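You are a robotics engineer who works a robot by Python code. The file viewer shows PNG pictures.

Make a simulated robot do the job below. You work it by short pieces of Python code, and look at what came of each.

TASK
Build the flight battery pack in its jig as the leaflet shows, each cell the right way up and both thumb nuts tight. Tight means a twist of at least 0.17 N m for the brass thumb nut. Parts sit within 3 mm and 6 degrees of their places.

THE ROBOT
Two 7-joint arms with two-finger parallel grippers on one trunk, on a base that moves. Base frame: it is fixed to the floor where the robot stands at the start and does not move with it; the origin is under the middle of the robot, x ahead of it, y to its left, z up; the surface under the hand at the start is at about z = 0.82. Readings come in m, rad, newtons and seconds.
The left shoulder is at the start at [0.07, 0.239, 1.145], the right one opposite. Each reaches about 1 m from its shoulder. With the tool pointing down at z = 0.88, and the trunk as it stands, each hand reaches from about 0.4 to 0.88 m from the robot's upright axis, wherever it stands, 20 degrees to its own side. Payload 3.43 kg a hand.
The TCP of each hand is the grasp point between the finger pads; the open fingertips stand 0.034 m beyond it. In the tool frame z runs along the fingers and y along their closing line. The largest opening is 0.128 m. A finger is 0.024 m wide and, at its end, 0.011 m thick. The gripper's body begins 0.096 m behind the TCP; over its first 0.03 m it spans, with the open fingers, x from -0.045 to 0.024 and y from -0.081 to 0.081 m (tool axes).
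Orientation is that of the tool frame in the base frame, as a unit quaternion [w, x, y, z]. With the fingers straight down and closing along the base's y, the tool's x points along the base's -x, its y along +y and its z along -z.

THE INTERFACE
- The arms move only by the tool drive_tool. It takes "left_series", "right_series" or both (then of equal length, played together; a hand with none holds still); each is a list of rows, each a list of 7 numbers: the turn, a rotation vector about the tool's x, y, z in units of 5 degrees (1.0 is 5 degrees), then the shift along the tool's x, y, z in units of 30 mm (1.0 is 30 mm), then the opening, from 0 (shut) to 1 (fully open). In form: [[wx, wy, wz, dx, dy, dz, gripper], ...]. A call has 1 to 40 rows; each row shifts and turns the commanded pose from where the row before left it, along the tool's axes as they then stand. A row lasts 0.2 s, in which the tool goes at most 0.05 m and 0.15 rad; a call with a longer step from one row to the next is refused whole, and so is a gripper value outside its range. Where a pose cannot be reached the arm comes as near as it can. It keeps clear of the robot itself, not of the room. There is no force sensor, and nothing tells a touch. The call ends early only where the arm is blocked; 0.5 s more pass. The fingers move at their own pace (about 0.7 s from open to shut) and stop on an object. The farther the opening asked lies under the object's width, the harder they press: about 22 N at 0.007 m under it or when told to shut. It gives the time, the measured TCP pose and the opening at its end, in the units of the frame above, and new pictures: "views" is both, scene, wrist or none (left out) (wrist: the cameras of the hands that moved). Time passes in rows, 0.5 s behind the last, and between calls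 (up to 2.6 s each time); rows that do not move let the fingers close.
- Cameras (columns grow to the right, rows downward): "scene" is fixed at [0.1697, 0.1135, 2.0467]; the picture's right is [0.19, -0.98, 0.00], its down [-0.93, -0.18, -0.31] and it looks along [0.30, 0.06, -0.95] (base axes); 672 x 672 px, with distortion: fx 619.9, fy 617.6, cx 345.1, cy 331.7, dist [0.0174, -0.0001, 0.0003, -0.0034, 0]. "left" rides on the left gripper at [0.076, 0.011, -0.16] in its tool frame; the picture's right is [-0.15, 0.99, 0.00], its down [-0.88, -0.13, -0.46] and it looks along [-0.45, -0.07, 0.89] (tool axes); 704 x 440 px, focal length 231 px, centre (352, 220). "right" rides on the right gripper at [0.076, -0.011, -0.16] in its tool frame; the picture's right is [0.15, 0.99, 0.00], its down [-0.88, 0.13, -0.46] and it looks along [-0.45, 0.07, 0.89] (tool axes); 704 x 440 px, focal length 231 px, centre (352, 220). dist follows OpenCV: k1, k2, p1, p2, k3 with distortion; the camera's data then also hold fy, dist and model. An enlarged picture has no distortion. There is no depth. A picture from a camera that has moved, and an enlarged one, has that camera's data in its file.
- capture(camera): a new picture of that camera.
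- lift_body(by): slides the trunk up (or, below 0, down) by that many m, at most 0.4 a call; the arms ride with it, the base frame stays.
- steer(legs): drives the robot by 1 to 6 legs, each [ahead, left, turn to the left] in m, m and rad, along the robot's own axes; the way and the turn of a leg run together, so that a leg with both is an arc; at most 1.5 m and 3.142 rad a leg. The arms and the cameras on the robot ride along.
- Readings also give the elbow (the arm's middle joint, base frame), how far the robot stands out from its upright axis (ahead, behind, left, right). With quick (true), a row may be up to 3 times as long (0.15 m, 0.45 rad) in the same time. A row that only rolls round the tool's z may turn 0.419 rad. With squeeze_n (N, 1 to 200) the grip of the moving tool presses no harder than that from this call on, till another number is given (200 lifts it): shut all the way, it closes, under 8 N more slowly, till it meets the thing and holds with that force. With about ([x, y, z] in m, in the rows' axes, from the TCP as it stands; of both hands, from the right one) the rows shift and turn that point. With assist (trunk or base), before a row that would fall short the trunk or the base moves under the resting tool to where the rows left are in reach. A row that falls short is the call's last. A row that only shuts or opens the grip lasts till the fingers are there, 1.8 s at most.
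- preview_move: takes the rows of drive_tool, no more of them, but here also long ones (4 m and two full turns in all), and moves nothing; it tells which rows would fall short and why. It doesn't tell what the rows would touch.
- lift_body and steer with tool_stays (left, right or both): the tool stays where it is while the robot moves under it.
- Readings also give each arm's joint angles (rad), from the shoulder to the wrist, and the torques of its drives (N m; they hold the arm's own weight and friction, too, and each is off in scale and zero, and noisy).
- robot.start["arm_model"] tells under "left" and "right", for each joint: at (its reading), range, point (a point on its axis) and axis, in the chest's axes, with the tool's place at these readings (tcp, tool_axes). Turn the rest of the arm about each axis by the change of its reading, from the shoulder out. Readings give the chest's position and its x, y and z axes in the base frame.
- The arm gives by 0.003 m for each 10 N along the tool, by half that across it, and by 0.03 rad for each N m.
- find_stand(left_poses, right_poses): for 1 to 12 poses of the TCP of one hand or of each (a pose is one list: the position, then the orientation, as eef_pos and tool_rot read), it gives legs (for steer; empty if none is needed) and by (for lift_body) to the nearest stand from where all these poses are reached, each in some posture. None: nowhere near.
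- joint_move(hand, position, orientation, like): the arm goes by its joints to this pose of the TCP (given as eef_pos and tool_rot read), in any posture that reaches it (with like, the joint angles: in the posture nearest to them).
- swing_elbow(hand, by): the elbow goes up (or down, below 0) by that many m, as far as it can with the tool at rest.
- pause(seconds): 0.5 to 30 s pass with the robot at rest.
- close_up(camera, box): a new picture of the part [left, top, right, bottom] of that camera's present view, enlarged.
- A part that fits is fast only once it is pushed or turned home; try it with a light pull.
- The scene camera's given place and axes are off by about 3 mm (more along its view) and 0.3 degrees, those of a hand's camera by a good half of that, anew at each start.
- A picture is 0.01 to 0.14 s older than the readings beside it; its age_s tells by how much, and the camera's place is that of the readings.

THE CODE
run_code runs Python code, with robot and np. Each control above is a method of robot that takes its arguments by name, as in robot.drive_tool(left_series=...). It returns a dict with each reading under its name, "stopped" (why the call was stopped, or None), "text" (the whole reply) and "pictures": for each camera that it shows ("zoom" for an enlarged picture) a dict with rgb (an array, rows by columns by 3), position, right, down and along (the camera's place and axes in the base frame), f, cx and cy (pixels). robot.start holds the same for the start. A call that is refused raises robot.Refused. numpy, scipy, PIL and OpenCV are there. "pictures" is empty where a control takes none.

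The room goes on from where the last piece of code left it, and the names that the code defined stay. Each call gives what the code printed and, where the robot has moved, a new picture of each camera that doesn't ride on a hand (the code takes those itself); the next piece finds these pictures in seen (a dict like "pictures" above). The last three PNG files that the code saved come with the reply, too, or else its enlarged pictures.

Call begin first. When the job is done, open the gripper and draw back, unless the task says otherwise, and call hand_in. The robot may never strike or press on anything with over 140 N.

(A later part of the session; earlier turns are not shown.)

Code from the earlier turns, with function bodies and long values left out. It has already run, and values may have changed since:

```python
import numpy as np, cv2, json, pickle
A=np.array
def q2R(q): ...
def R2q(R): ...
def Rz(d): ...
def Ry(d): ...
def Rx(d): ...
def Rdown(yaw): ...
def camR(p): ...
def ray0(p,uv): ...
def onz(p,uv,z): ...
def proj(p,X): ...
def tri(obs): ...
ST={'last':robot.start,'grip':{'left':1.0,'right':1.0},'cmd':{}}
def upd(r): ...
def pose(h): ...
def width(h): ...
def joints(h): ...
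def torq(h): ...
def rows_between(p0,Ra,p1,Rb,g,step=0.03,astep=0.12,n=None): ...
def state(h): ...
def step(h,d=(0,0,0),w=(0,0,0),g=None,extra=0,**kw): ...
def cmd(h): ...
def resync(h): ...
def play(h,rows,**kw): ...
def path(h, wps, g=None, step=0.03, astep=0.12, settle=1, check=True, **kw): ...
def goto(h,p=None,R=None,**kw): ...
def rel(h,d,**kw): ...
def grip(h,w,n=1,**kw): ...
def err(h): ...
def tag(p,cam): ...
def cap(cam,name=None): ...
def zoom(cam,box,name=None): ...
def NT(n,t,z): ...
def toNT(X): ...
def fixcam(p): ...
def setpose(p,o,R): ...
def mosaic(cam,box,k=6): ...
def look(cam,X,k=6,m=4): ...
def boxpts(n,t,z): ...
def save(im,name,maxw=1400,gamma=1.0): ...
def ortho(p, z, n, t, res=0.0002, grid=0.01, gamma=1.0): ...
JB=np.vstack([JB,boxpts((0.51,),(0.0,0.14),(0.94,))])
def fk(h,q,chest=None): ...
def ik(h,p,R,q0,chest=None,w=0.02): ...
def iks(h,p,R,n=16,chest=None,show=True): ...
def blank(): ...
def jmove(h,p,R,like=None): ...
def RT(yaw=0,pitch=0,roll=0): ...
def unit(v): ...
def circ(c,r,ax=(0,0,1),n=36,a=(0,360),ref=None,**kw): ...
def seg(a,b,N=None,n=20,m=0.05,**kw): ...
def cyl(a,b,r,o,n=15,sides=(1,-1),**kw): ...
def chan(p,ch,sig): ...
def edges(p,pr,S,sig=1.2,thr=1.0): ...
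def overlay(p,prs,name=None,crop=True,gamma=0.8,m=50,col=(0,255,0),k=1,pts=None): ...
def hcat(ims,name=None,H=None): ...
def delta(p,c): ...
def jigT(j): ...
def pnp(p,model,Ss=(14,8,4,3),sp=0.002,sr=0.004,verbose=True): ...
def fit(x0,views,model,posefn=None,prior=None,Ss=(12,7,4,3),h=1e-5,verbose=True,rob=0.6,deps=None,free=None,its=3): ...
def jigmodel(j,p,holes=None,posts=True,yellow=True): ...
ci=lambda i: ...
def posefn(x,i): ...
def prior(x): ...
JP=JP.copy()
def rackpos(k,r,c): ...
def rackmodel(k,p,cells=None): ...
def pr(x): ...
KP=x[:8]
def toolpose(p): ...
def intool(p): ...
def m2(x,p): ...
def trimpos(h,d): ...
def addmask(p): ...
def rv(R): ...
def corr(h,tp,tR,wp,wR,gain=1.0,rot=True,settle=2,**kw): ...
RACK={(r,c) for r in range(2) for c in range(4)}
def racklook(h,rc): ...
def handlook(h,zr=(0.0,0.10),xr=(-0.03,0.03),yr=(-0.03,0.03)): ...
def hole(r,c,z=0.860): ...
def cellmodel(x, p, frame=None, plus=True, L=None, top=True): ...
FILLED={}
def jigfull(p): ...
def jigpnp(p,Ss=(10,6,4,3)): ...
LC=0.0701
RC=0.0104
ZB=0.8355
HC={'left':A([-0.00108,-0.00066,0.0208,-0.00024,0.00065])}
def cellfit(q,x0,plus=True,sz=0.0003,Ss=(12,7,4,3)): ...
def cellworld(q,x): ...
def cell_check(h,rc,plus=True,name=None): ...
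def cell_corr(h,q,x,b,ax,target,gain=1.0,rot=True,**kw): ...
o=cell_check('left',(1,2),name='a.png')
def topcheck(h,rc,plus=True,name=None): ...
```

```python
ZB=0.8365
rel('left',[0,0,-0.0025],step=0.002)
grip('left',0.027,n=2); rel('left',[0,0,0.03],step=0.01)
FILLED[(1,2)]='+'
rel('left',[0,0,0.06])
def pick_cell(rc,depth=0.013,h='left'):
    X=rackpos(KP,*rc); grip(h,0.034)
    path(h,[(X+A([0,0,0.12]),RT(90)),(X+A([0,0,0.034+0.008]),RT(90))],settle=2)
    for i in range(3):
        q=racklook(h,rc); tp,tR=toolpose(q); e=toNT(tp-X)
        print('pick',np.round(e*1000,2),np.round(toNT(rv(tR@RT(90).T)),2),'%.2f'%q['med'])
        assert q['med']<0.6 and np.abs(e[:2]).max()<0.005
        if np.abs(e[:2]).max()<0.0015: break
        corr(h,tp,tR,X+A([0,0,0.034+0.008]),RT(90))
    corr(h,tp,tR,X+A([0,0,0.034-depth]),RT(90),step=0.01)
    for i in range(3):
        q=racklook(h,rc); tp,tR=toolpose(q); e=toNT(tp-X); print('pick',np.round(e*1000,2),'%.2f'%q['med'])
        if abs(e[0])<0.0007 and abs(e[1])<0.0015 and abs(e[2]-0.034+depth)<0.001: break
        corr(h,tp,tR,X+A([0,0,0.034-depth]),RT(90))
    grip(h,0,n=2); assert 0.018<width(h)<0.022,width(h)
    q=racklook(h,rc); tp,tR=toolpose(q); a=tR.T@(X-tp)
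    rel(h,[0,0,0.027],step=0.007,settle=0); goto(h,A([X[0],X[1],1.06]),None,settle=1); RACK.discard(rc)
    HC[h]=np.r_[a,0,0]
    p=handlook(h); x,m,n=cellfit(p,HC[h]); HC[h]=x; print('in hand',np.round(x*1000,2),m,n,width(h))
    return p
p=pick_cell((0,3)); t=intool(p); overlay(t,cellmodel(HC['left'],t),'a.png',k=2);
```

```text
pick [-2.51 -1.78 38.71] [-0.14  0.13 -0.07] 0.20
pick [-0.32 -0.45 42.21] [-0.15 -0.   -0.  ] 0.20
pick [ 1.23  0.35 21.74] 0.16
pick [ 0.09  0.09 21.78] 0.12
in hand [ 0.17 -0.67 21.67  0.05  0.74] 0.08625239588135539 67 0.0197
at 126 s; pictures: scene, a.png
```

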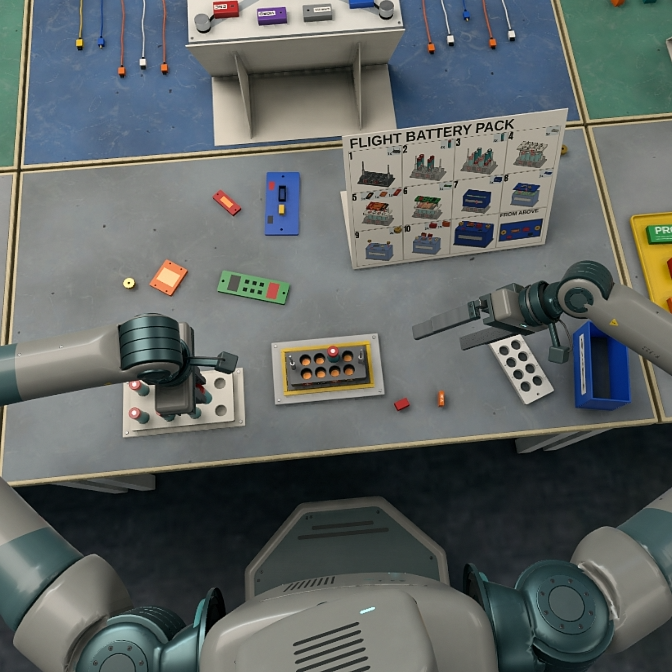

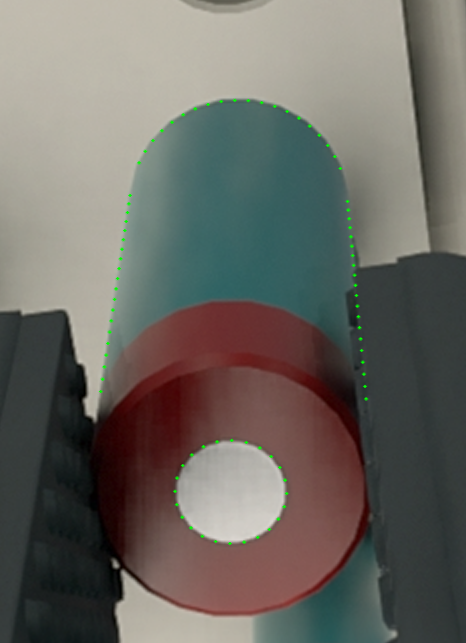

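```python
lib = r'''
def occl(prs,o,cyls):
    for d in prs:
        X=d['X']; vis=d.get('vis',np.ones(len(X),bool)).copy()
        for c,r,z0,z1 in cyls:
            D=o-X; s0=((z0-X[:,2])/D[:,2]).clip(0,1); s1=((z1-X[:,2])/D[:,2]).clip(0,1)
            s=(((c[:2]-X[:,:2])*D[:,:2]).sum(1)/(D[:,:2]**2).sum(1)); s=np.minimum(np.maximum(s,s0),s1)
            vis&=~((np.linalg.norm(X[:,:2]+s[:,None]*D[:,:2]-c[:2],axis=1)<r)&(s1>1e-4))
        d['vis']=vis
    return prs
def jigfull(p):
    out=jigmodel(JP,p,holes={(r,c) for r in range(2) for c in range(4)}-set(FILLED))
    cy=[(hole(*rc),0.0118,0.86,0.908) for rc in FILLED]
    if p.get('held') is not None: cy.append(p['held'])
    return occl(out,p['position'],cy)
def heldlook(h):
    p=addmask(look(h,JB)); tp,tR=toolpose(p); p['held']=(tp,0.0125,tp[2]-0.093,tp[2]-0.018); return jigpnp(p)
def cell_check(h,rc,plus=True,name=None):
    q=heldlook(h)
    x,m,n=cellfit(q,HC[h],plus); b,ax=cellworld(q,x); e=toNT(b-hole(*rc))
    print('bottom-hole mm',np.round(e*1000,2),'tilt deg',np.round(np.degrees(toNT(ax)[:2]),2),'inhand',np.round(x*1000,2),'fit %.2f/%d jig %.2f/%d'%(m,n,q['med'],q['n']),'err',np.round(toNT(err(h)[0]),1))
    if name: overlay(q,jigfull(q)+cellmodel(x,q,toolpose(q),plus),name,m=30)
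    assert m<0.6 and q['med']<0.6 and np.abs(q['dx'][:3]).max()<0.003
    return q,x,b,ax
def topcheck(h,rc,plus=True,name=None):
    q=heldlook(h); t=intool(q); x0=HC[h]
    def m(x,p):
        a=A(x[:3]); return [circ(a,0.00405,(0,0,1),n=30,ch='red',pol=1,thr=4)] if plus else [circ(a,RNEG,(0,0,1),n=30,ch='g',pol=-1,thr=2)]
    x=fit(x0[:3],[t],m,prior=lambda x:(x-x0[:3])/A([0.0002,0.002,0.003]),Ss=(14,7,4,3),verbose=False)
    tp,tR=toolpose(q); a=tp+tR@x; q['slip']=x-x0[:3]
    print('top-hole mm',np.round(toNT(a-hole(*rc,ZB+LC))*1000,2),'slip',np.round((x-x0[:3])*1000,2),'err',np.round(toNT(err(h)[0]),1),'w',width(h),'tq',torq(h))
    if name: save(q,name)
    return q,a
def align_cell(h,rc,yaw,plus=True,name='a.png'):
    x=HC[h]; R=RT(yaw); off=R@(x[:3]+A([x[3],x[4],LC]))
    path(h,[(hole(*rc,1.06),R),(hole(*rc,0.925)-off,R)],settle=2)
    o=cell_check(h,rc,plus); cell_corr(h,*o,hole(*rc,0.866),step=0.015)
    for i in range(4):
        o=cell_check(h,rc,plus,name); e=toNT(o[2]-hole(*rc)); tl=np.degrees(np.abs(toNT(o[3])[:2]).max())
        if np.abs(e[:2]).max()<0.0005 and tl<0.6: break
        cell_corr(h,*o,hole(*rc,0.864),gain=0.9,rot=tl>0.35)
    HC[h]=o[1].copy(); return o
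def insert_cell(h,rc,o,plus=True,stop=0.0,wopen=0.027):
    d=o[2][2]-0.854; rel(h,[0,0,-d],step=0.004); q,a=topcheck(h,rc,plus)
    assert np.abs(q['slip']).max()<0.0006 and a[2]-LC<0.8565
    e=hole(*rc,ZB+LC+stop)-a; e[:2]*=0.5
    rel(h,e,step=0.004); q,a=topcheck(h,rc,plus)
    assert np.abs(q['slip']).max()<0.0006
    grip(h,wopen,n=2); rel(h,[0,0,0.025],step=0.008,settle=0); FILLED[rc]='+' if plus else '-'
    goto(h,A([*cmd(h)[0][:2],1.03]),None)
'''
open('lib9.py','w').write(lib); exec(lib)
o=align_cell('left',(0,2),0)
```

```text
bottom-hole mm [-0.46 -1.36 63.88] tilt deg [-0.52  0.4 ] inhand [ 0.21 -0.68 21.64  0.58  0.68] fit 0.35/63 jig 0.28/309 err [-0.3 -1.6 -0.3]
bottom-hole mm [-1.16 -0.36  6.64] tilt deg [ 0.07 -0.32] inhand [ 0.21 -0.66 21.63  0.22  0.4 ] fit 0.28/64 jig 0.27/210 err [-0.6 -2.1  0.3]
bottom-hole mm [-0.13 -0.46  4.5 ] tilt deg [-0.03 -0.33] inhand [ 0.2  -0.66 21.64  0.36  0.42] fit 0.23/66 jig 0.27/215 err [-1.6 -2.1  1.1]
at 133 s; pictures: scene, a.png
```

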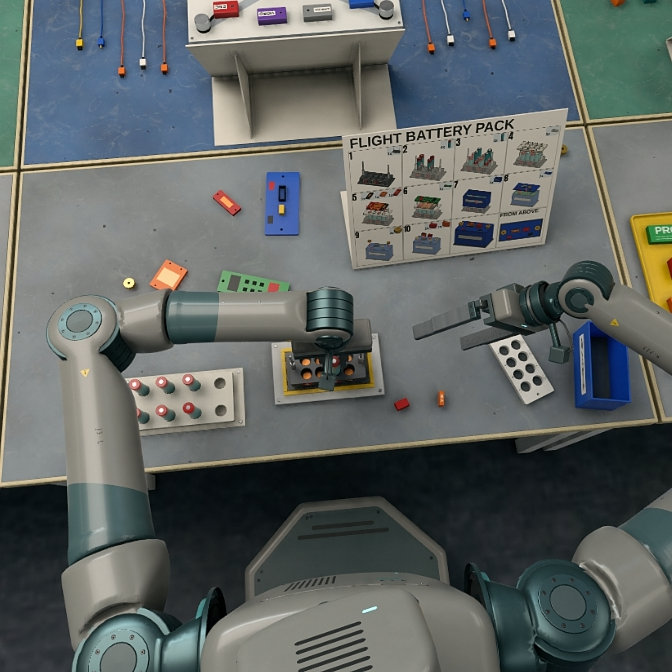

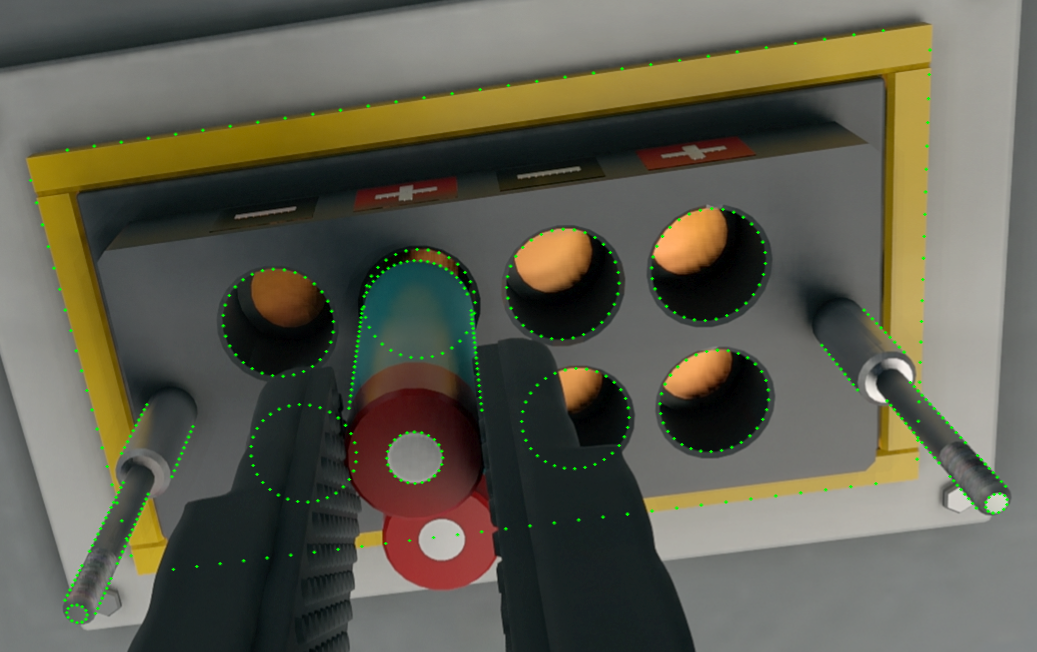

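```python
insert_cell('left',(0,2),o)
goto('left',hole(0,2,1.06),None)
p=pick_cell((1,2))
o=align_cell('left',(1,0),90)
```

```text
top-hole mm [ 0.43  0.11 16.42] slip [ 0.02  0.01 -0.05] err [ 0.2 -1.8 -0.4] w 0.0197 tq [26.77 -0.26 10.16  1.07 -0.19 -0.15  0.09]
top-hole mm [0.32 0.38 0.94] slip [ 0.01 -0.   -0.05] err [ 0.5 -1.8  0. ] w 0.0197 tq [26.33 -0.91  9.71  0.89 -0.21  0.    0.06]
pick [-2.79 -0.02 40.23] [-0.25 -0.16 -0.16] 0.22
pick [ 0.6  -0.76 41.59] [-0.26  0.48  0.36] 0.23
pick [-0.27 -0.78 20.24] 0.21
in hand [-0.89 -0.73 20.45  0.16  1.18] 0.07207049505838194 61 0.0199
bottom-hole mm [-2.43 -0.42 64.05] tilt deg [-0.79 -0.85] inhand [-0.88 -0.72 20.45  0.66  1.03] fit 0.20/55 jig 0.54/302 err [-1.9  0.7 -1. ]
bottom-hole mm [-0.37 -1.08  4.9 ] tilt deg [0.18 0.06] inhand [-0.88 -0.72 20.44  0.14  0.74] fit 0.17/54 jig 0.58/275 err [-1.3 -0.2 -1.9]
bottom-hole mm [0.82 0.66 4.5 ] tilt deg [0.04 0.47] inhand [-0.89 -0.72 20.45  0.13  0.89] fit 0.13/53 jig 0.56/280 err [-1.3 -0.4 -1.9]
bottom-hole mm [-0.43  0.73  4.67] tilt deg [-0.11  0.19] inhand [-0.88 -0.72 20.42  0.1   1.  ] fit 0.25/55 jig 0.69/277 err [-0.7 -0.   1.8]
Traceback (most recent call last):
  File "code34", line 5, in <module>
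    o=align_cell('left',(1,0),90)
AssertionError
at 157 s; pictures: scene, a.png
```

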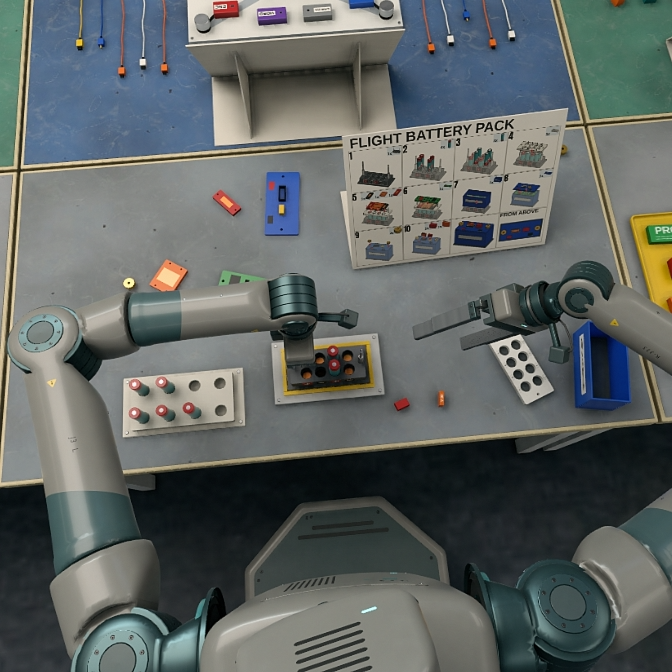

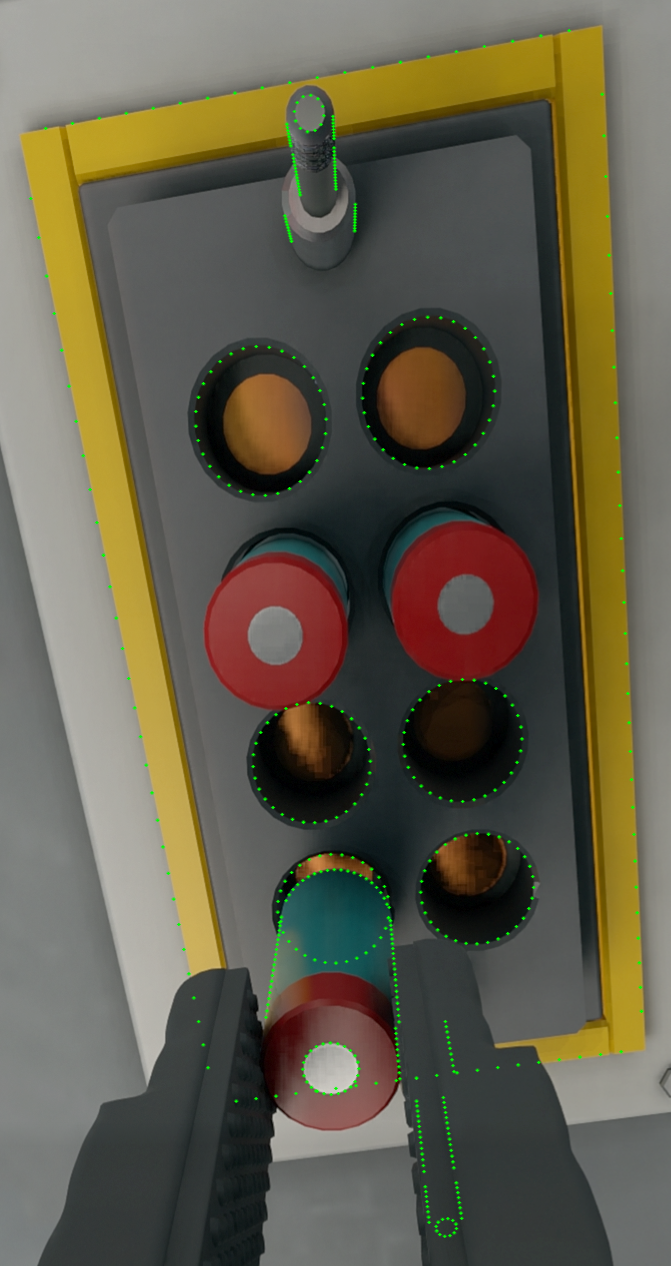

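```python
lib = r'''
HO=np.zeros(3)   # holder offset in the frame: n,t,yaw
def JH(ho=None):
    ho=HO if ho is None else ho; j=JP.copy(); j[:2]+=ho[:2]; j[3]+=ho[2]; return j
def hpt(a,b,z,ho=None):
    c,R=jigT(JH(ho)); return c+R@A([a,b,z])
def hole(r,c,z=0.860,ho=None): return hpt((r-.5)*JP[4],(1.5-c)*JP[4],z,ho)
def jigfull(p,ho=None):
    out=jigmodel(JH(ho),p,holes={(r,c) for r in range(2) for c in range(4)}-set(FILLED),yellow=False)+jigmodel(JP,p,holes=set(),posts=False)
    cy=[(hole(*rc),0.0118,0.86,0.908) for rc in FILLED]
    if p.get('held') is not None: cy.append(p['held'])
    return occl(out,p['position'],cy)
def jigpnp(p,Ss=(10,6,4,3),model=None,update=True):
    global HO
    h0=HO.copy(); model=model or jigfull
    x=fit(np.r_[np.zeros(6),h0],[p],lambda x,q:model(q,x[6:]),lambda x,i:delta(p,x[:6]),lambda x:np.r_[x[:3]/0.0008,x[3:6]/0.0007,(x[6:]-h0)/A([0.0002,0.0002,0.003])]*0.5,Ss=Ss,verbose=False)
    q=fit.views[0]; q['dx']=x[:6]; q['ho']=x[6:]; q['med']=np.median(np.abs(fit.res[0])); q['n']=len(fit.res[0]); q['sd']=fit.sd
    if update and q['med']<0.5: HO=x[6:].copy()
    return q
'''
open('lib10.py','w').write(lib); exec(lib)
q=heldlook('left'); print(q['ho']*1000,q['sd']*1000,q['med'],q['dx']*1000)
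o=cell_check('left',(1,0),name='a.png'); print(HO*1000)
```

```text
[ 0.4862 -0.3459 -0.204 ] [0.1952 0.2661 0.1102 0.7633 0.6527 0.6703 0.0558 0.0805 0.9352] 0.22124156736971995 [-0.1948 -0.8521 -1.0946  0.5859  0.3062  0.4795]
bottom-hole mm [-0.47  0.82  4.29] tilt deg [-0.18  0.31] inhand [-0.88 -0.71 20.42  0.09  1.  ] fit 0.23/55 jig 0.22/279 err [-0.7 -0.   1.8]
[ 0.4975 -0.3718 -0.2366]
at 157 s; pictures: a.png
```

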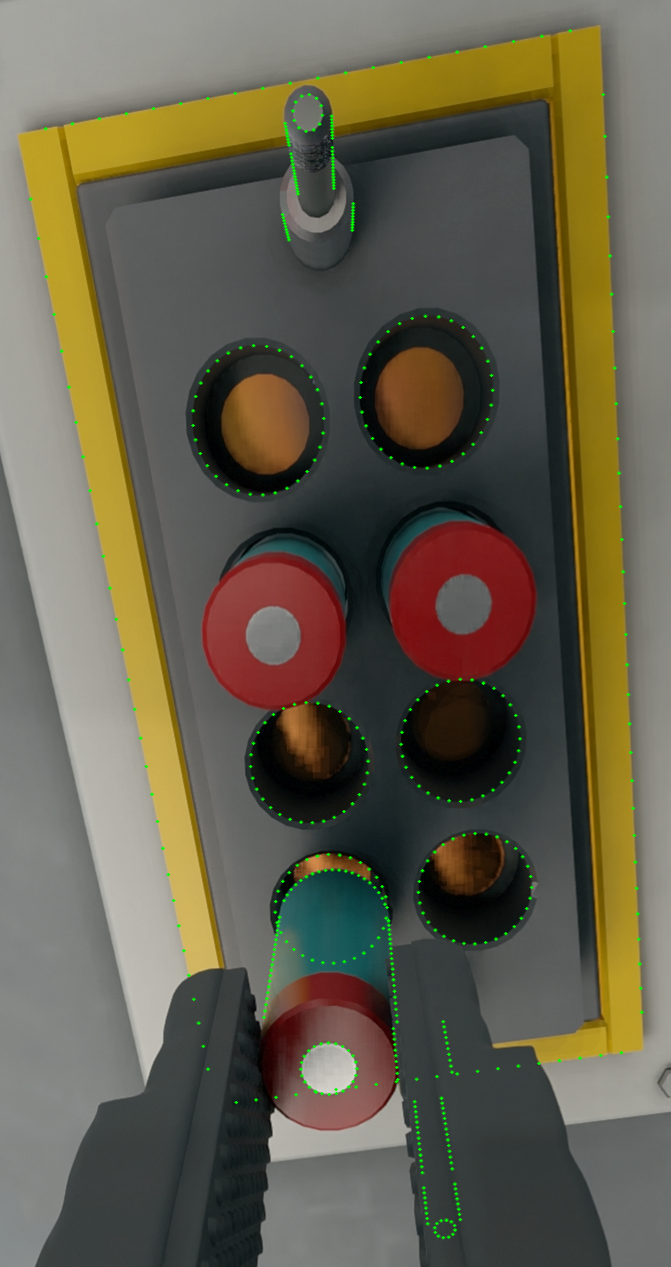

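```python
def fine_cell(h,rc,plus=True,name='a.png'):
    for i in range(6):
        o=cell_check(h,rc,plus,name); e=toNT(o[2]-hole(*rc)); tl=np.degrees(np.abs(toNT(o[3])[:2]).max())
        if np.linalg.norm(e[:2])<0.00065 and tl<0.6: HC[h]=o[1].copy(); return o
        cell_corr(h,*o,hole(*rc,0.864),gain=0.65,rot=tl>0.45)
    raise RuntimeError('no convergence')
def align_cell(h,rc,yaw,plus=True,name='a.png'):
    x=HC[h]; R=RT(yaw); off=R@(x[:3]+A([x[3],x[4],LC]))
    path(h,[(hole(*rc,1.06),R),(hole(*rc,0.925)-off,R)],settle=2)
    o=cell_check(h,rc,plus); cell_corr(h,*o,hole(*rc,0.866),step=0.015)
    return fine_cell(h,rc,plus,name)
o=fine_cell('left',(1,0))
insert_cell('left',(1,0),o)
goto('left',hole(1,0,1.06),None)
p=pick_cell((0,2))
o=align_cell('left',(0,0),18)
```

```text
bottom-hole mm [-0.39  0.79  4.27] tilt deg [-0.1   0.27] inhand [-0.89 -0.71 20.42  0.14  0.9 ] fit 0.21/55 jig 0.22/279 err [-0.7 -0.   1.8]
bottom-hole mm [-0.43 -0.18  3.21] tilt deg [-0.08  0.26] inhand [-0.88 -0.71 20.43  0.14  0.86] fit 0.14/54 jig 0.22/278 err [-2.  -1.2 -0.7]
top-hole mm [ 0.11 -0.77 17.47] slip [-0.01 -0.    0.03] err [-1.  -0.3 -2.4] w 0.0199 tq [26.17  0.08 10.2   0.48  0.12 -0.24  0.1 ]
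top-hole mm [0.67 1.38 1.23] slip [-0.    0.    0.03] err [-1.3  0.9 -0.9] w 0.0199 tq [25.91  0.81 10.03  1.33 -0.13 -0.12  0.11]
pick [-3.16  0.25 38.94] [-0.12  0.09 -0.19] 0.19
pick [-0.25 -0.1  40.76] [0.02 0.18 0.31] 0.17
pick [ 0.47 -1.43 21.66] 0.14
in hand [-1.48 -0.75 21.5  -0.31  1.45] 0.10604882561611073 64 0.0202
bottom-hole mm [-2.73 -2.12 61.75] tilt deg [-0.33  0.53] inhand [-1.45 -0.76 21.47  0.1   0.84] fit 0.30/52 jig 0.18/204 err [-2.  -1.4 -3.2]
bottom-hole mm [0.54 0.58 7.17] tilt deg [0.2  0.32] inhand [-1.45 -0.76 21.46 -0.28  1.1 ] fit 0.22/60 jig 0.18/180 err [-2.5 -2.1 -1.9]
bottom-hole mm [ 0.35 -0.27  5.  ] tilt deg [0.09 0.36] inhand [-1.45 -0.77 21.45 -0.15  1.16] fit 0.22/62 jig 0.18/177 err [-1.7 -1.5 -2.8]
at 179 s; pictures: scene, a.png
```

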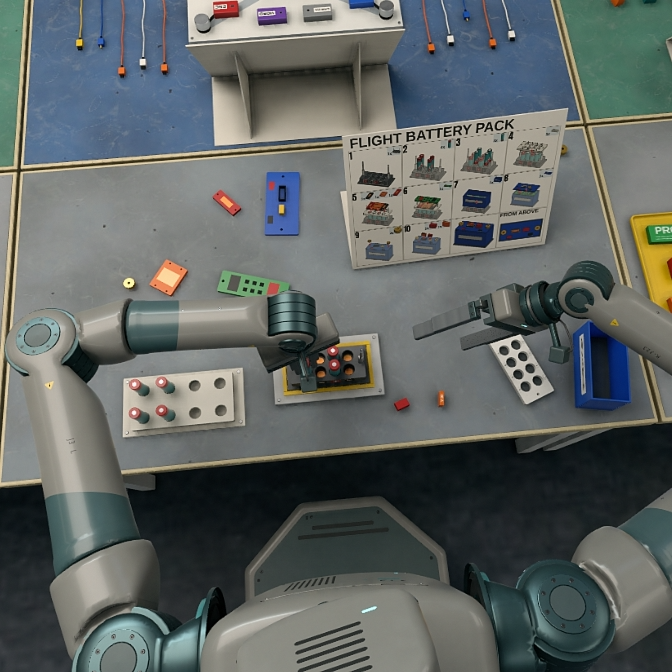

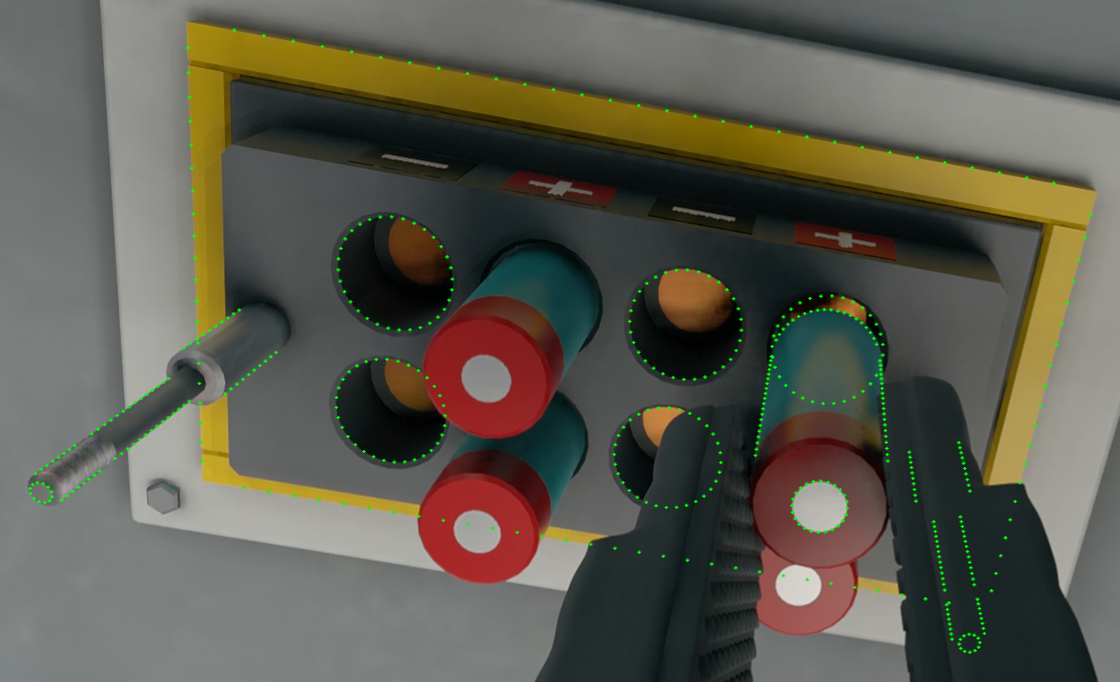

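```python
tp,tR=toolpose(o[0]); print('post in tool',tR.T@(hpt(0,0.066,0.9435)-tp))
insert_cell('left',(0,0),o)
def survey_cells(h,name='a.png'):
    q=jigpnp(addmask(look(h,JB))); keys=list(FILLED); out={}
    for rc in keys:
        x0=hole(*rc,ZB+LC)
        m=lambda x,p:[circ(x,0.00405,n=24,ch='red',pol=1,thr=4)] if FILLED[rc]=='+' else [circ(x,RNEG,n=30,ch='g',pol=-1,thr=2)]
        x=fit(x0,[q],m,prior=lambda x:(x-x0)/A([.003,.003,.0002]),Ss=(12,7,4,3),verbose=False); out[rc]=x
        print(rc,FILLED[rc],np.round(toNT(x-x0)*1000,2),len(fit.res[0]))
    print('HO',HO*1000); save(q,name); return q,out
goto('left',NT(0.51,0.07,1.03),RT(0),settle=2); q,_=survey_cells('left')
```

```text
post in tool [-0.0223  0.0182  0.0129]
top-hole mm [ 0.43 -0.6  17.6 ] slip [ 0.02  0.01 -0.03] err [-1.5 -0.8  0. ] w 0.0202 tq [25.27 -0.14  9.73  0.71 -0.16 -0.26  0.16]
top-hole mm [ 0.4  -0.47 -0.18] slip [ 0.02  0.02 -0.05] err [-0.6 -2.6 -1.7] w 0.0202 tq [25.6   0.49 10.08  1.54  0.12 -0.19  0.11]
(1, 2) + [-0.37  0.46  0.01] 24
(0, 2) + [0.1  0.28 0.  ] 24
(1, 0) + [-0.21  0.09  0.  ] 24
(0, 0) + [ 0.17  0.05 -0.  ] 24
HO [ 0.5042 -0.4547 -0.5417]
at 186 s; pictures: scene, a.png
```

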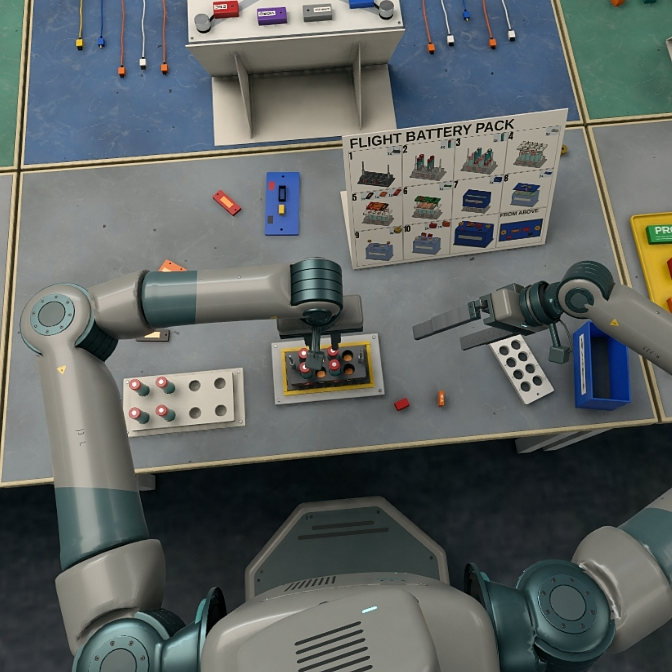

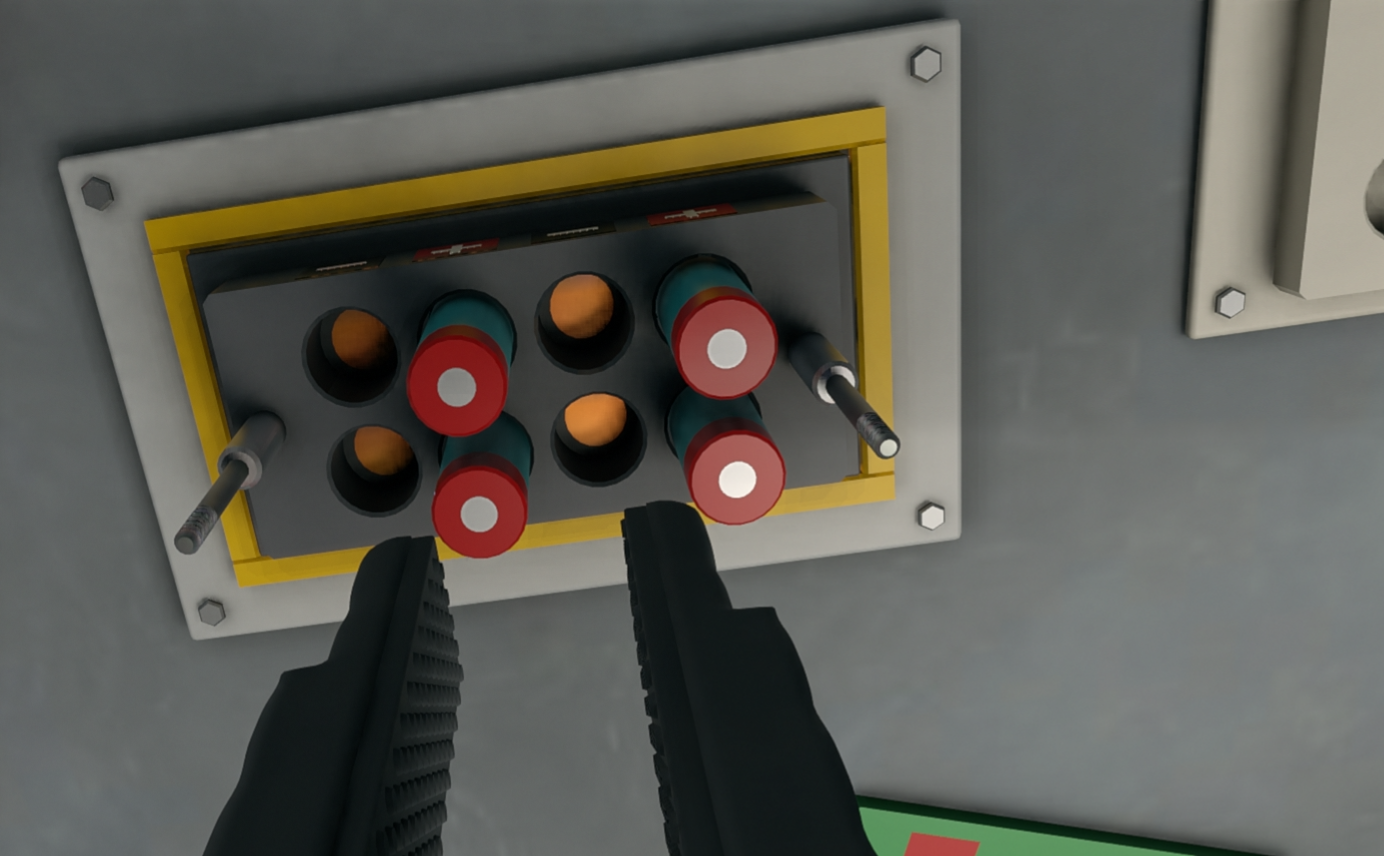

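```python
HP=NT(0.48,0.07,1.07)
RL=RT(90,0,-90); RR=RT(0,0,90)
print(toNT(RL.T),toNT(RR.T))
for h,p,R in [('left',HP+NT(0,0.046,0),RL),('right',HP-NT(0,0.06,0),RR),('right',HP-NT(0,0.12,0),RR)]:
    q,e,m=ik(h,p,R,joints(h)); print(h,np.round(q,2),e,m,toNT(fk(h,q)[2][[3,5]]))
    p0,Ra=cmd(h); print(robot.preview_move(**{h+'_series':rows_between(p0,Ra,p,R,0.3)})['text'])
for yaw in (-90,0,90):
    q,e,m=ik('right',hole(0,1,0.94),RT(yaw),A([1.6,0.3,-1.64,1.92,-1.57,1.5,-1.52-np.radians(yaw)])); print(yaw,np.round(q,2),e,m)
```

```text
[[-0. -0.  1.]
 [-1.  0. -0.]
 [ 0. -1. -0.]] [[-1.  0.  0.]
 [-0.  0.  1.]
 [-0.  1. -0.]]
left [ 0.51  0.79 -0.72  2.07 -0.92  0.71 -1.18] 4.260485080794502e-05 0.4412112366509717 [[0.2535 0.5941 1.0035]
 [0.48   0.352  1.07  ]]
every row is in reach
right [ 0.3   0.45 -0.26  2.06 -1.26  1.16 -2.48] 7.186461169733443e-05 0.4551040827711579 [[ 0.2148 -0.3509  0.9014]
 [ 0.4801 -0.226   1.0699]]
every row is in reach
right [ 0.26  0.48 -0.11  2.02 -1.17  1.28 -2.52] 7.852293736911013e-05 0.4822673111338669 [[ 0.1972 -0.3692  0.9042]
 [ 0.4801 -0.286   1.0699]]
every row is in reach
-90 [ 1.57  0.24 -1.82  1.9  -1.65  1.34  0.09] 3.886052927265044e-05 0.6136102925839169
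0 [ 1.57  0.24 -1.82  1.9  -1.65  1.34 -1.48] 3.543908605704348e-05 0.6134860604536303
90 [ 1.73  0.18 -2.02  1.92 -1.57  1.13 -3.  ] 0.06475175992674388 1.3294254586071474e-11
at 186 s; pictures: scene
```

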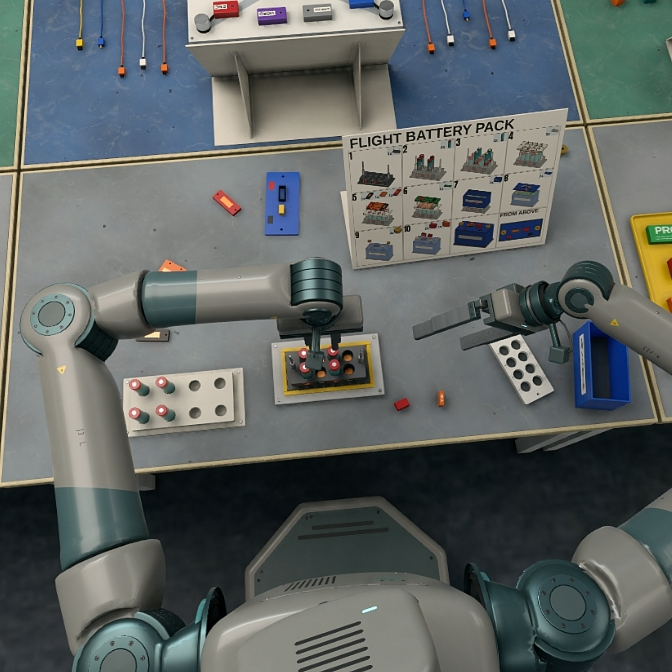

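```python
HP=NT(0.48,0.07,1.13)
grip('right',0.040)
goto('right',HP-NT(0,0.2,0),RT(0,0,65)); print(toNT(ST['last']['right_elbow']))
goto('right',HP-NT(0,0.16,0),RR); print(toNT(ST['last']['right_elbow'])); state('right')
goto('left',NT(0.5,0.15,1.06),None)
p=pick_cell((1,1),depth=0.022)
goto('left',NT(0.48,0.25,1.13),RT(90,0,-45)); print(toNT(ST['last']['left_elbow']))
goto('left',HP+NT(0,0.047,0),RL,settle=2); print(toNT(ST['last']['left_elbow'])); state('left')
pl=handlook('left'); x,m,n=cellfit(pl,HC['left']); print(x*1000,m,n)
tp,tR=pose('left')
pr_=addmask(look('right',[tp+tR@A([a,b,c]) for a in (-.03,.03) for b in (-.03,.03) for c in (0,0.09)]))
hcat([pl,pr_],'a.png');
```

```text
[ 0.2235 -0.5675  1.1997]
[ 0.2152 -0.5423  1.1109]
right p [0.4863 0.0496 1.1305] ypr [16.5  -0.24 89.97] w 0.0397 q [ 0.69  1.11 -0.83  2.06 -0.45  0.78 -3.01]
pick [-3.15  0.12 36.71] [-0.41  0.04 -0.04] 0.19
pick [ 0.1  -0.14 43.22] [ 0.07 -0.1  -0.04] 0.20
pick [ 0.58 -0.05 11.99] 0.23
in hand [-0.18 -0.62 11.85 -0.02  0.04] 0.0849758107855701 56 0.0201
[0.278  0.6816 1.2309]
[0.2888 0.6284 1.0756]
left p [0.4273 0.2483 1.1282] ypr [ -55.04   89.74 -161.83] w 0.0201 q [ 0.77  0.91 -0.96  2.15 -0.74  0.54 -1.2 ]
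[-0.0632 -0.6222 11.8285  0.1164 -0.0096] 0.29123035115445406 52
at 206 s; pictures: scene, a.png
```

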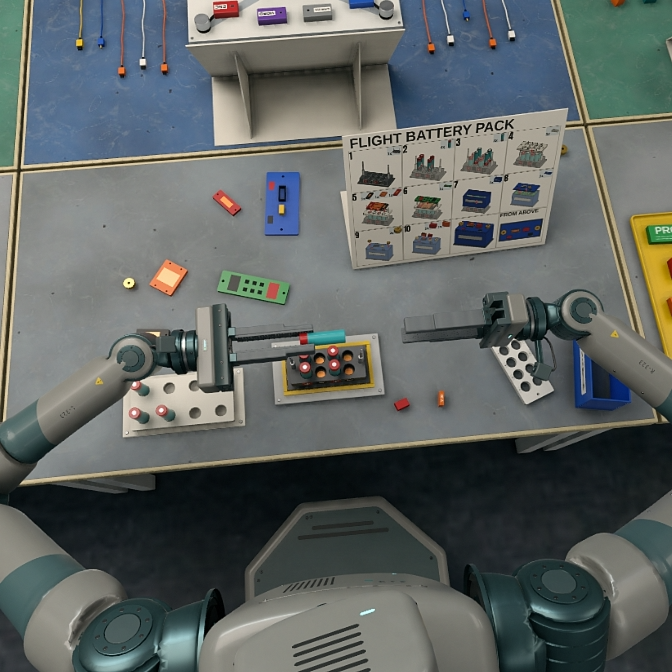

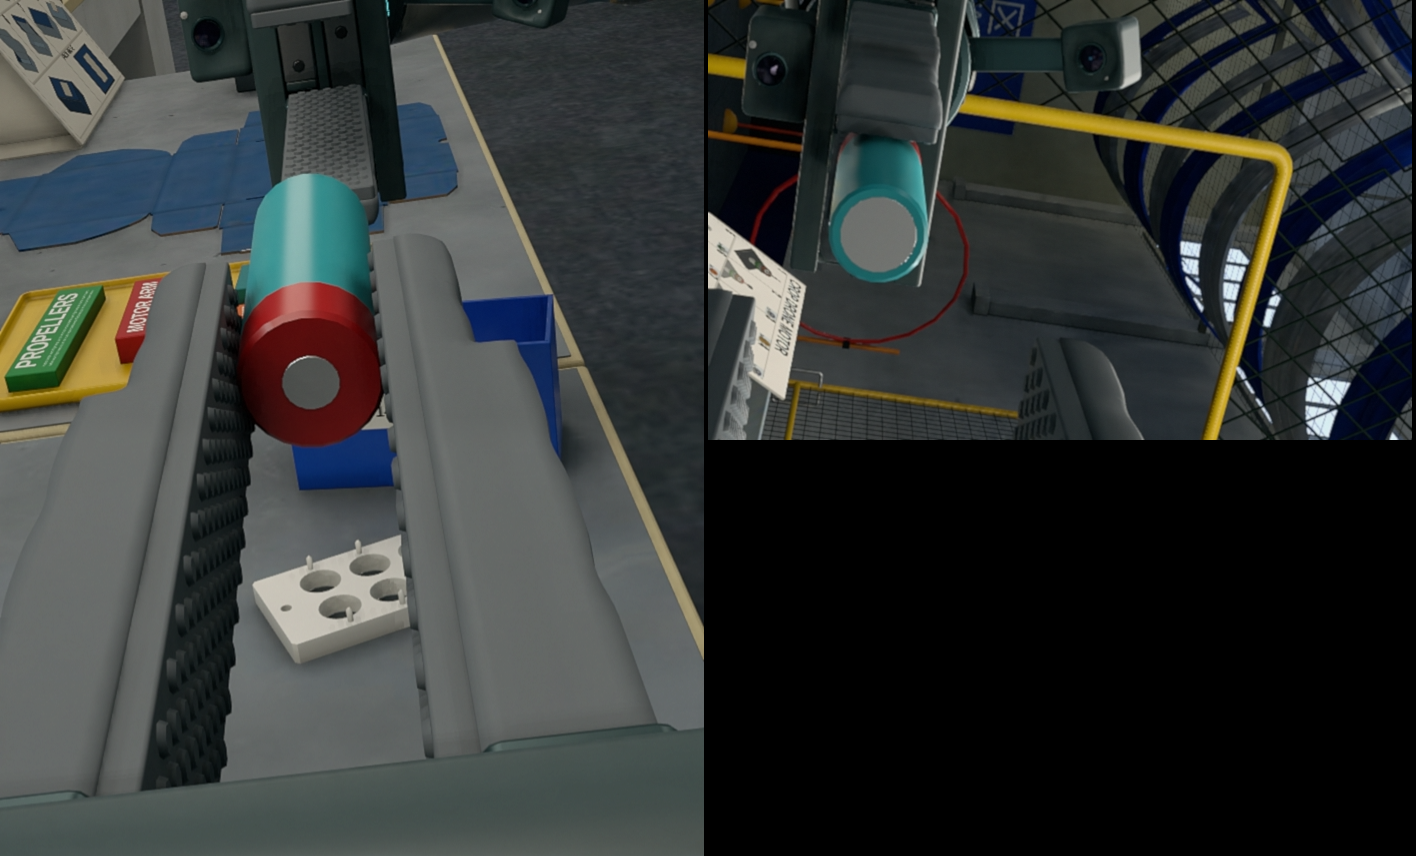

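```python
RR=RT(-15,0,90); RNEG=0.008
def cell_in_right():
    pl=handlook('left'); x,m,n=cellfit(pl,HC['left']); HC['left']=x
    b,ax=cellworld(pl,x)
    pr=addmask(look('right',[b+NT(a,c,d) for a in (-.025,.025) for c in (0,0.07) for d in (-.025,.025)]))
    tp,tR=toolpose(pr); a=tR.T@(b-tp); d=tR.T@(-ax); x0=np.r_[a,d[:2]/d[2]*LC]
    return pr,x0,b,ax
def negmodel(x,p,r=None):
    a=A(x[:3]); ax=unit([x[3],x[4],LC]); b=a+ax*LC
    return [circ(a,RNEG if r is None else r,ax,n=40,ch='teal',pol=1,thr=2)]+cyl(a+ax*0.003,a+ax*0.04,RC,p['position'],n=20,ch='teal',pol=-1,thr=2)
pr_,x0,b,ax=cell_in_right(); print(x0*1000)
goto('right',b+ax*0.044,RR,settle=2); state('right')
pr_,x0,b,ax=cell_in_right(); print(x0*1000)
t=intool(pr_)
x=fit(np.r_[x0,RNEG],[t],lambda x,p:negmodel(x,p,x[5]),prior=lambda x:(x[:5]-x0)/A([.003,.003,.0003,.0005,.0005]),Ss=(20,12,7,4,3)); print(x*1000)
overlay(t,negmodel(x,t,x[5]),'a.png',k=2,m=120);
```

```text
[ -0.8505   0.1914 125.5966   0.3895  -0.1253]
right p [0.4633 0.1272 1.1298] ypr [16.86 14.98 90.33] w 0.0397 q [ 0.74  0.95 -0.91  2.12 -0.66  0.63 -2.58]
[ 1.3947  0.3022 45.0362 -0.1636 -0.8696]
fit n/med|r|: 64/0.43
[ 0.6075 -1.4264 44.9914  0.0549 -0.0609  8.0889]
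at 207 s; pictures: scene, a.png
```

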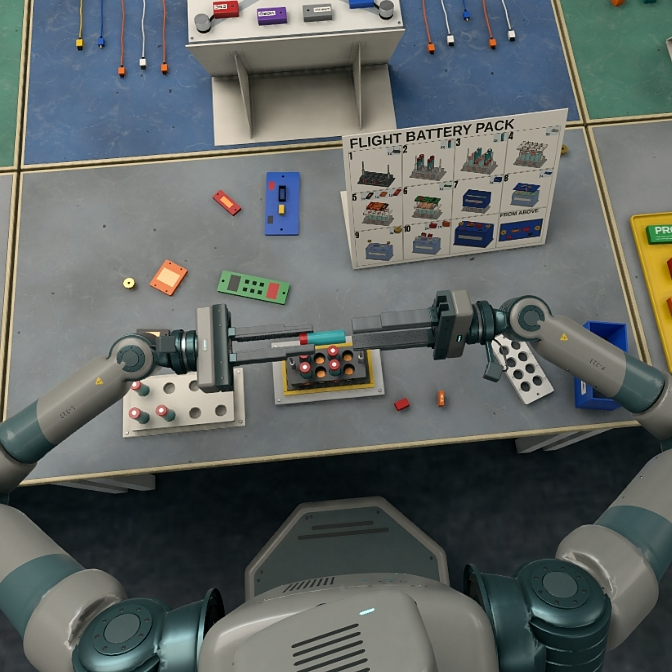

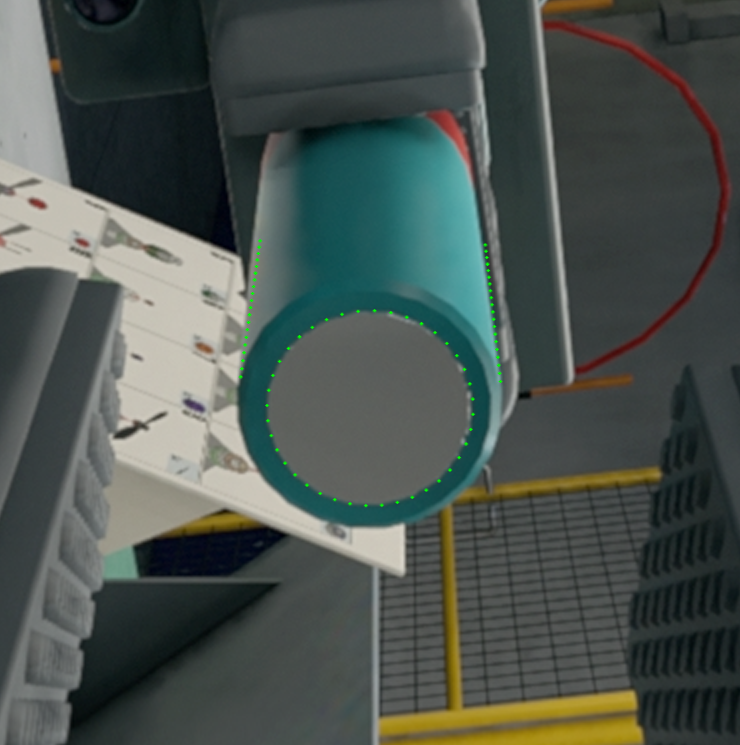

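```python
RNEG=0.00805
for f in ['lib8.py','lib9.py']:
    s_=open(f).read().replace("RNEG,ax,n=30,ch='g',pol=-1","RNEG,ax,n=36,ch='teal',pol=1").replace("RNEG,(0,0,1),n=30,ch='g',pol=-1","RNEG,(0,0,1),n=36,ch='teal',pol=1"); open(f,'w').write(s_)
import re
def redefine(f,names):
    src=open(f).read()
    for nm in names:
        m=re.search(r'^def '+nm+r'\(.*?(?=^\S)',src+'\nX',re.S|re.M); exec(m.group(0),globals())
redefine('lib8.py',['cellmodel']); redefine('lib9.py',['topcheck'])
def survey_cells(h,name='a.png'):
    q=jigpnp(addmask(look(h,JB))); keys=list(FILLED); out={}
    for rc in keys:
        x0=hole(*rc,ZB+LC)
        m=lambda x,p:[circ(x,0.00405,n=24,ch='red',pol=1,thr=4)] if FILLED[rc]=='+' else [circ(x,RNEG,n=30,ch='teal',pol=1,thr=2)]
        x=fit(x0,[q],m,prior=lambda x:(x-x0)/A([.003,.003,.0002]),Ss=(12,7,4,3),verbose=False); out[rc]=x
        print(rc,FILLED[rc],np.round(toNT(x-x0)*1000,2),len(fit.res[0]))
    print('HO',HO*1000); save(q,name); return q,out
def negfit():
    pr,x0,b,ax=cell_in_right(); t=intool(pr)
    x=fit(x0,[t],negmodel,prior=lambda x:(x-x0)/A([.003,.003,.0008,.0004,.0004]),Ss=(20,12,7,4,3),verbose=False)
    m=np.median(np.abs(fit.res[0])); print('neg',np.round(x0*1000,2),np.round(x*1000,2),'%.2f'%m); assert m<0.8 and np.abs(x-x0).max()<0.004
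    return x,t
def toolrel(h,d,**kw): return rel(h,cmd(h)[1]@A(d),**kw)
WANT=A([0,-0.00055,0.0235])
toolrel('right',x[:3]-WANT,step=0.008,settle=2)
for i in range(4):
    x,t=negfit(); e=x[:3]-WANT
    if abs(e[0])<0.0012 and abs(e[1])<0.0005 and abs(e[2])<0.0008: break
    toolrel('right',e*0.7,settle=2)
XH=x.copy()
grip('right',0,n=2); print(width('right'),width('left'))
x,t=negfit()
overlay(t,negmodel(x,t),'a.png',k=2,m=120);
```

```text
neg [ 1.2   1.25 23.82 -0.13 -0.49] [-0.33  0.04 22.97 -0.06  0.01] 0.42
neg [-0.04  1.29 23.37 -0.15 -0.57] [ 0.12 -0.14 23.03  0.02 -0.14] 0.37
0.0198 0.0201
neg [-1.14 -0.68 23.62  0.89  1.28] [-0.02 -0.25 23.44  0.75  1.03] 0.34
at 210 s; pictures: scene, a.png
```

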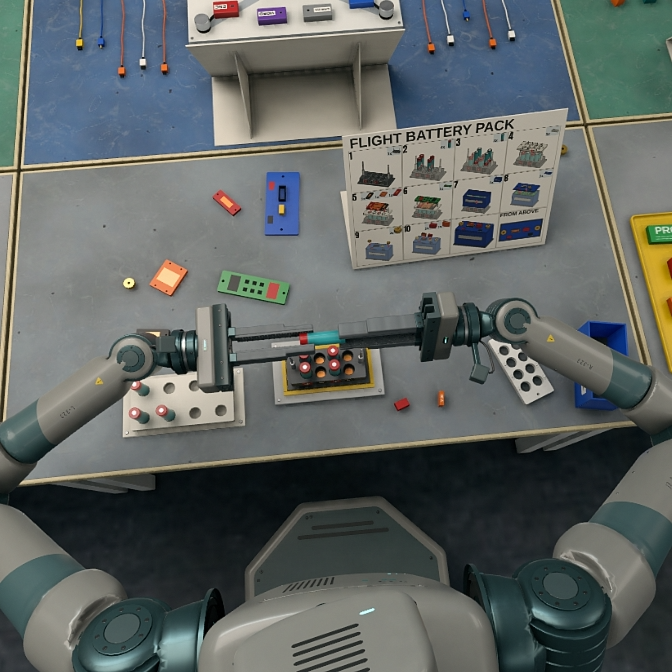

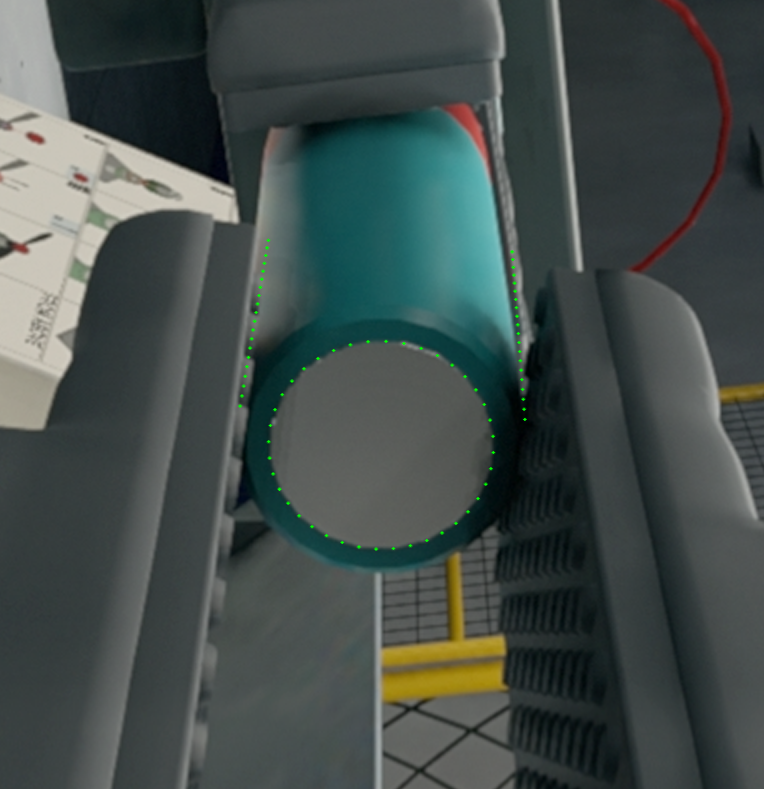

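```python
grip('left',0.036,n=2); toolrel('left',[0,0,-0.05],step=0.012,settle=1); print(width('right'))
HC['right']=x.copy()
p=handlook('right'); x,m,n=cellfit(p,HC['right'],plus=False); print(x*1000,m,n); HC['right']=x
t=intool(p); a=overlay(t,cellmodel(x,t,plus=False),k=2)
path('left',[(NT(0.48,0.27,1.13),RT(90,0,-60)),(NT(0.48,0.38,1.10),RT(90))])
path('right',[(NT(0.49,0.02,1.12),RT(-15,0,45)),(NT(0.50,0.05,1.08),RT(-30)),(hole(1,1,1.06),RT(-90))],settle=2); state('right')
p=handlook('right'); x,m,n=cellfit(p,HC['right'],plus=False); print(x*1000,m,n); HC['right']=x
t=intool(p); b=overlay(t,cellmodel(x,t,plus=False),k=2); hcat([a,b],'a.png');
```

```text
0.0198
[ 0.0237 -0.1932 23.4047 -0.3158 -0.0864] 0.4006678733014953 78
right p [0.4772 0.2276 1.0598] ypr [-73.49  -0.23  -0.12] w 0.0198 q [ 1.81  0.25 -1.79  1.86 -1.39  1.36 -0.02]
[ 0.196  -0.1946 23.4344 -0.1847 -0.5567] 0.30890677297376445 81
at 222 s; pictures: scene, a.png
```

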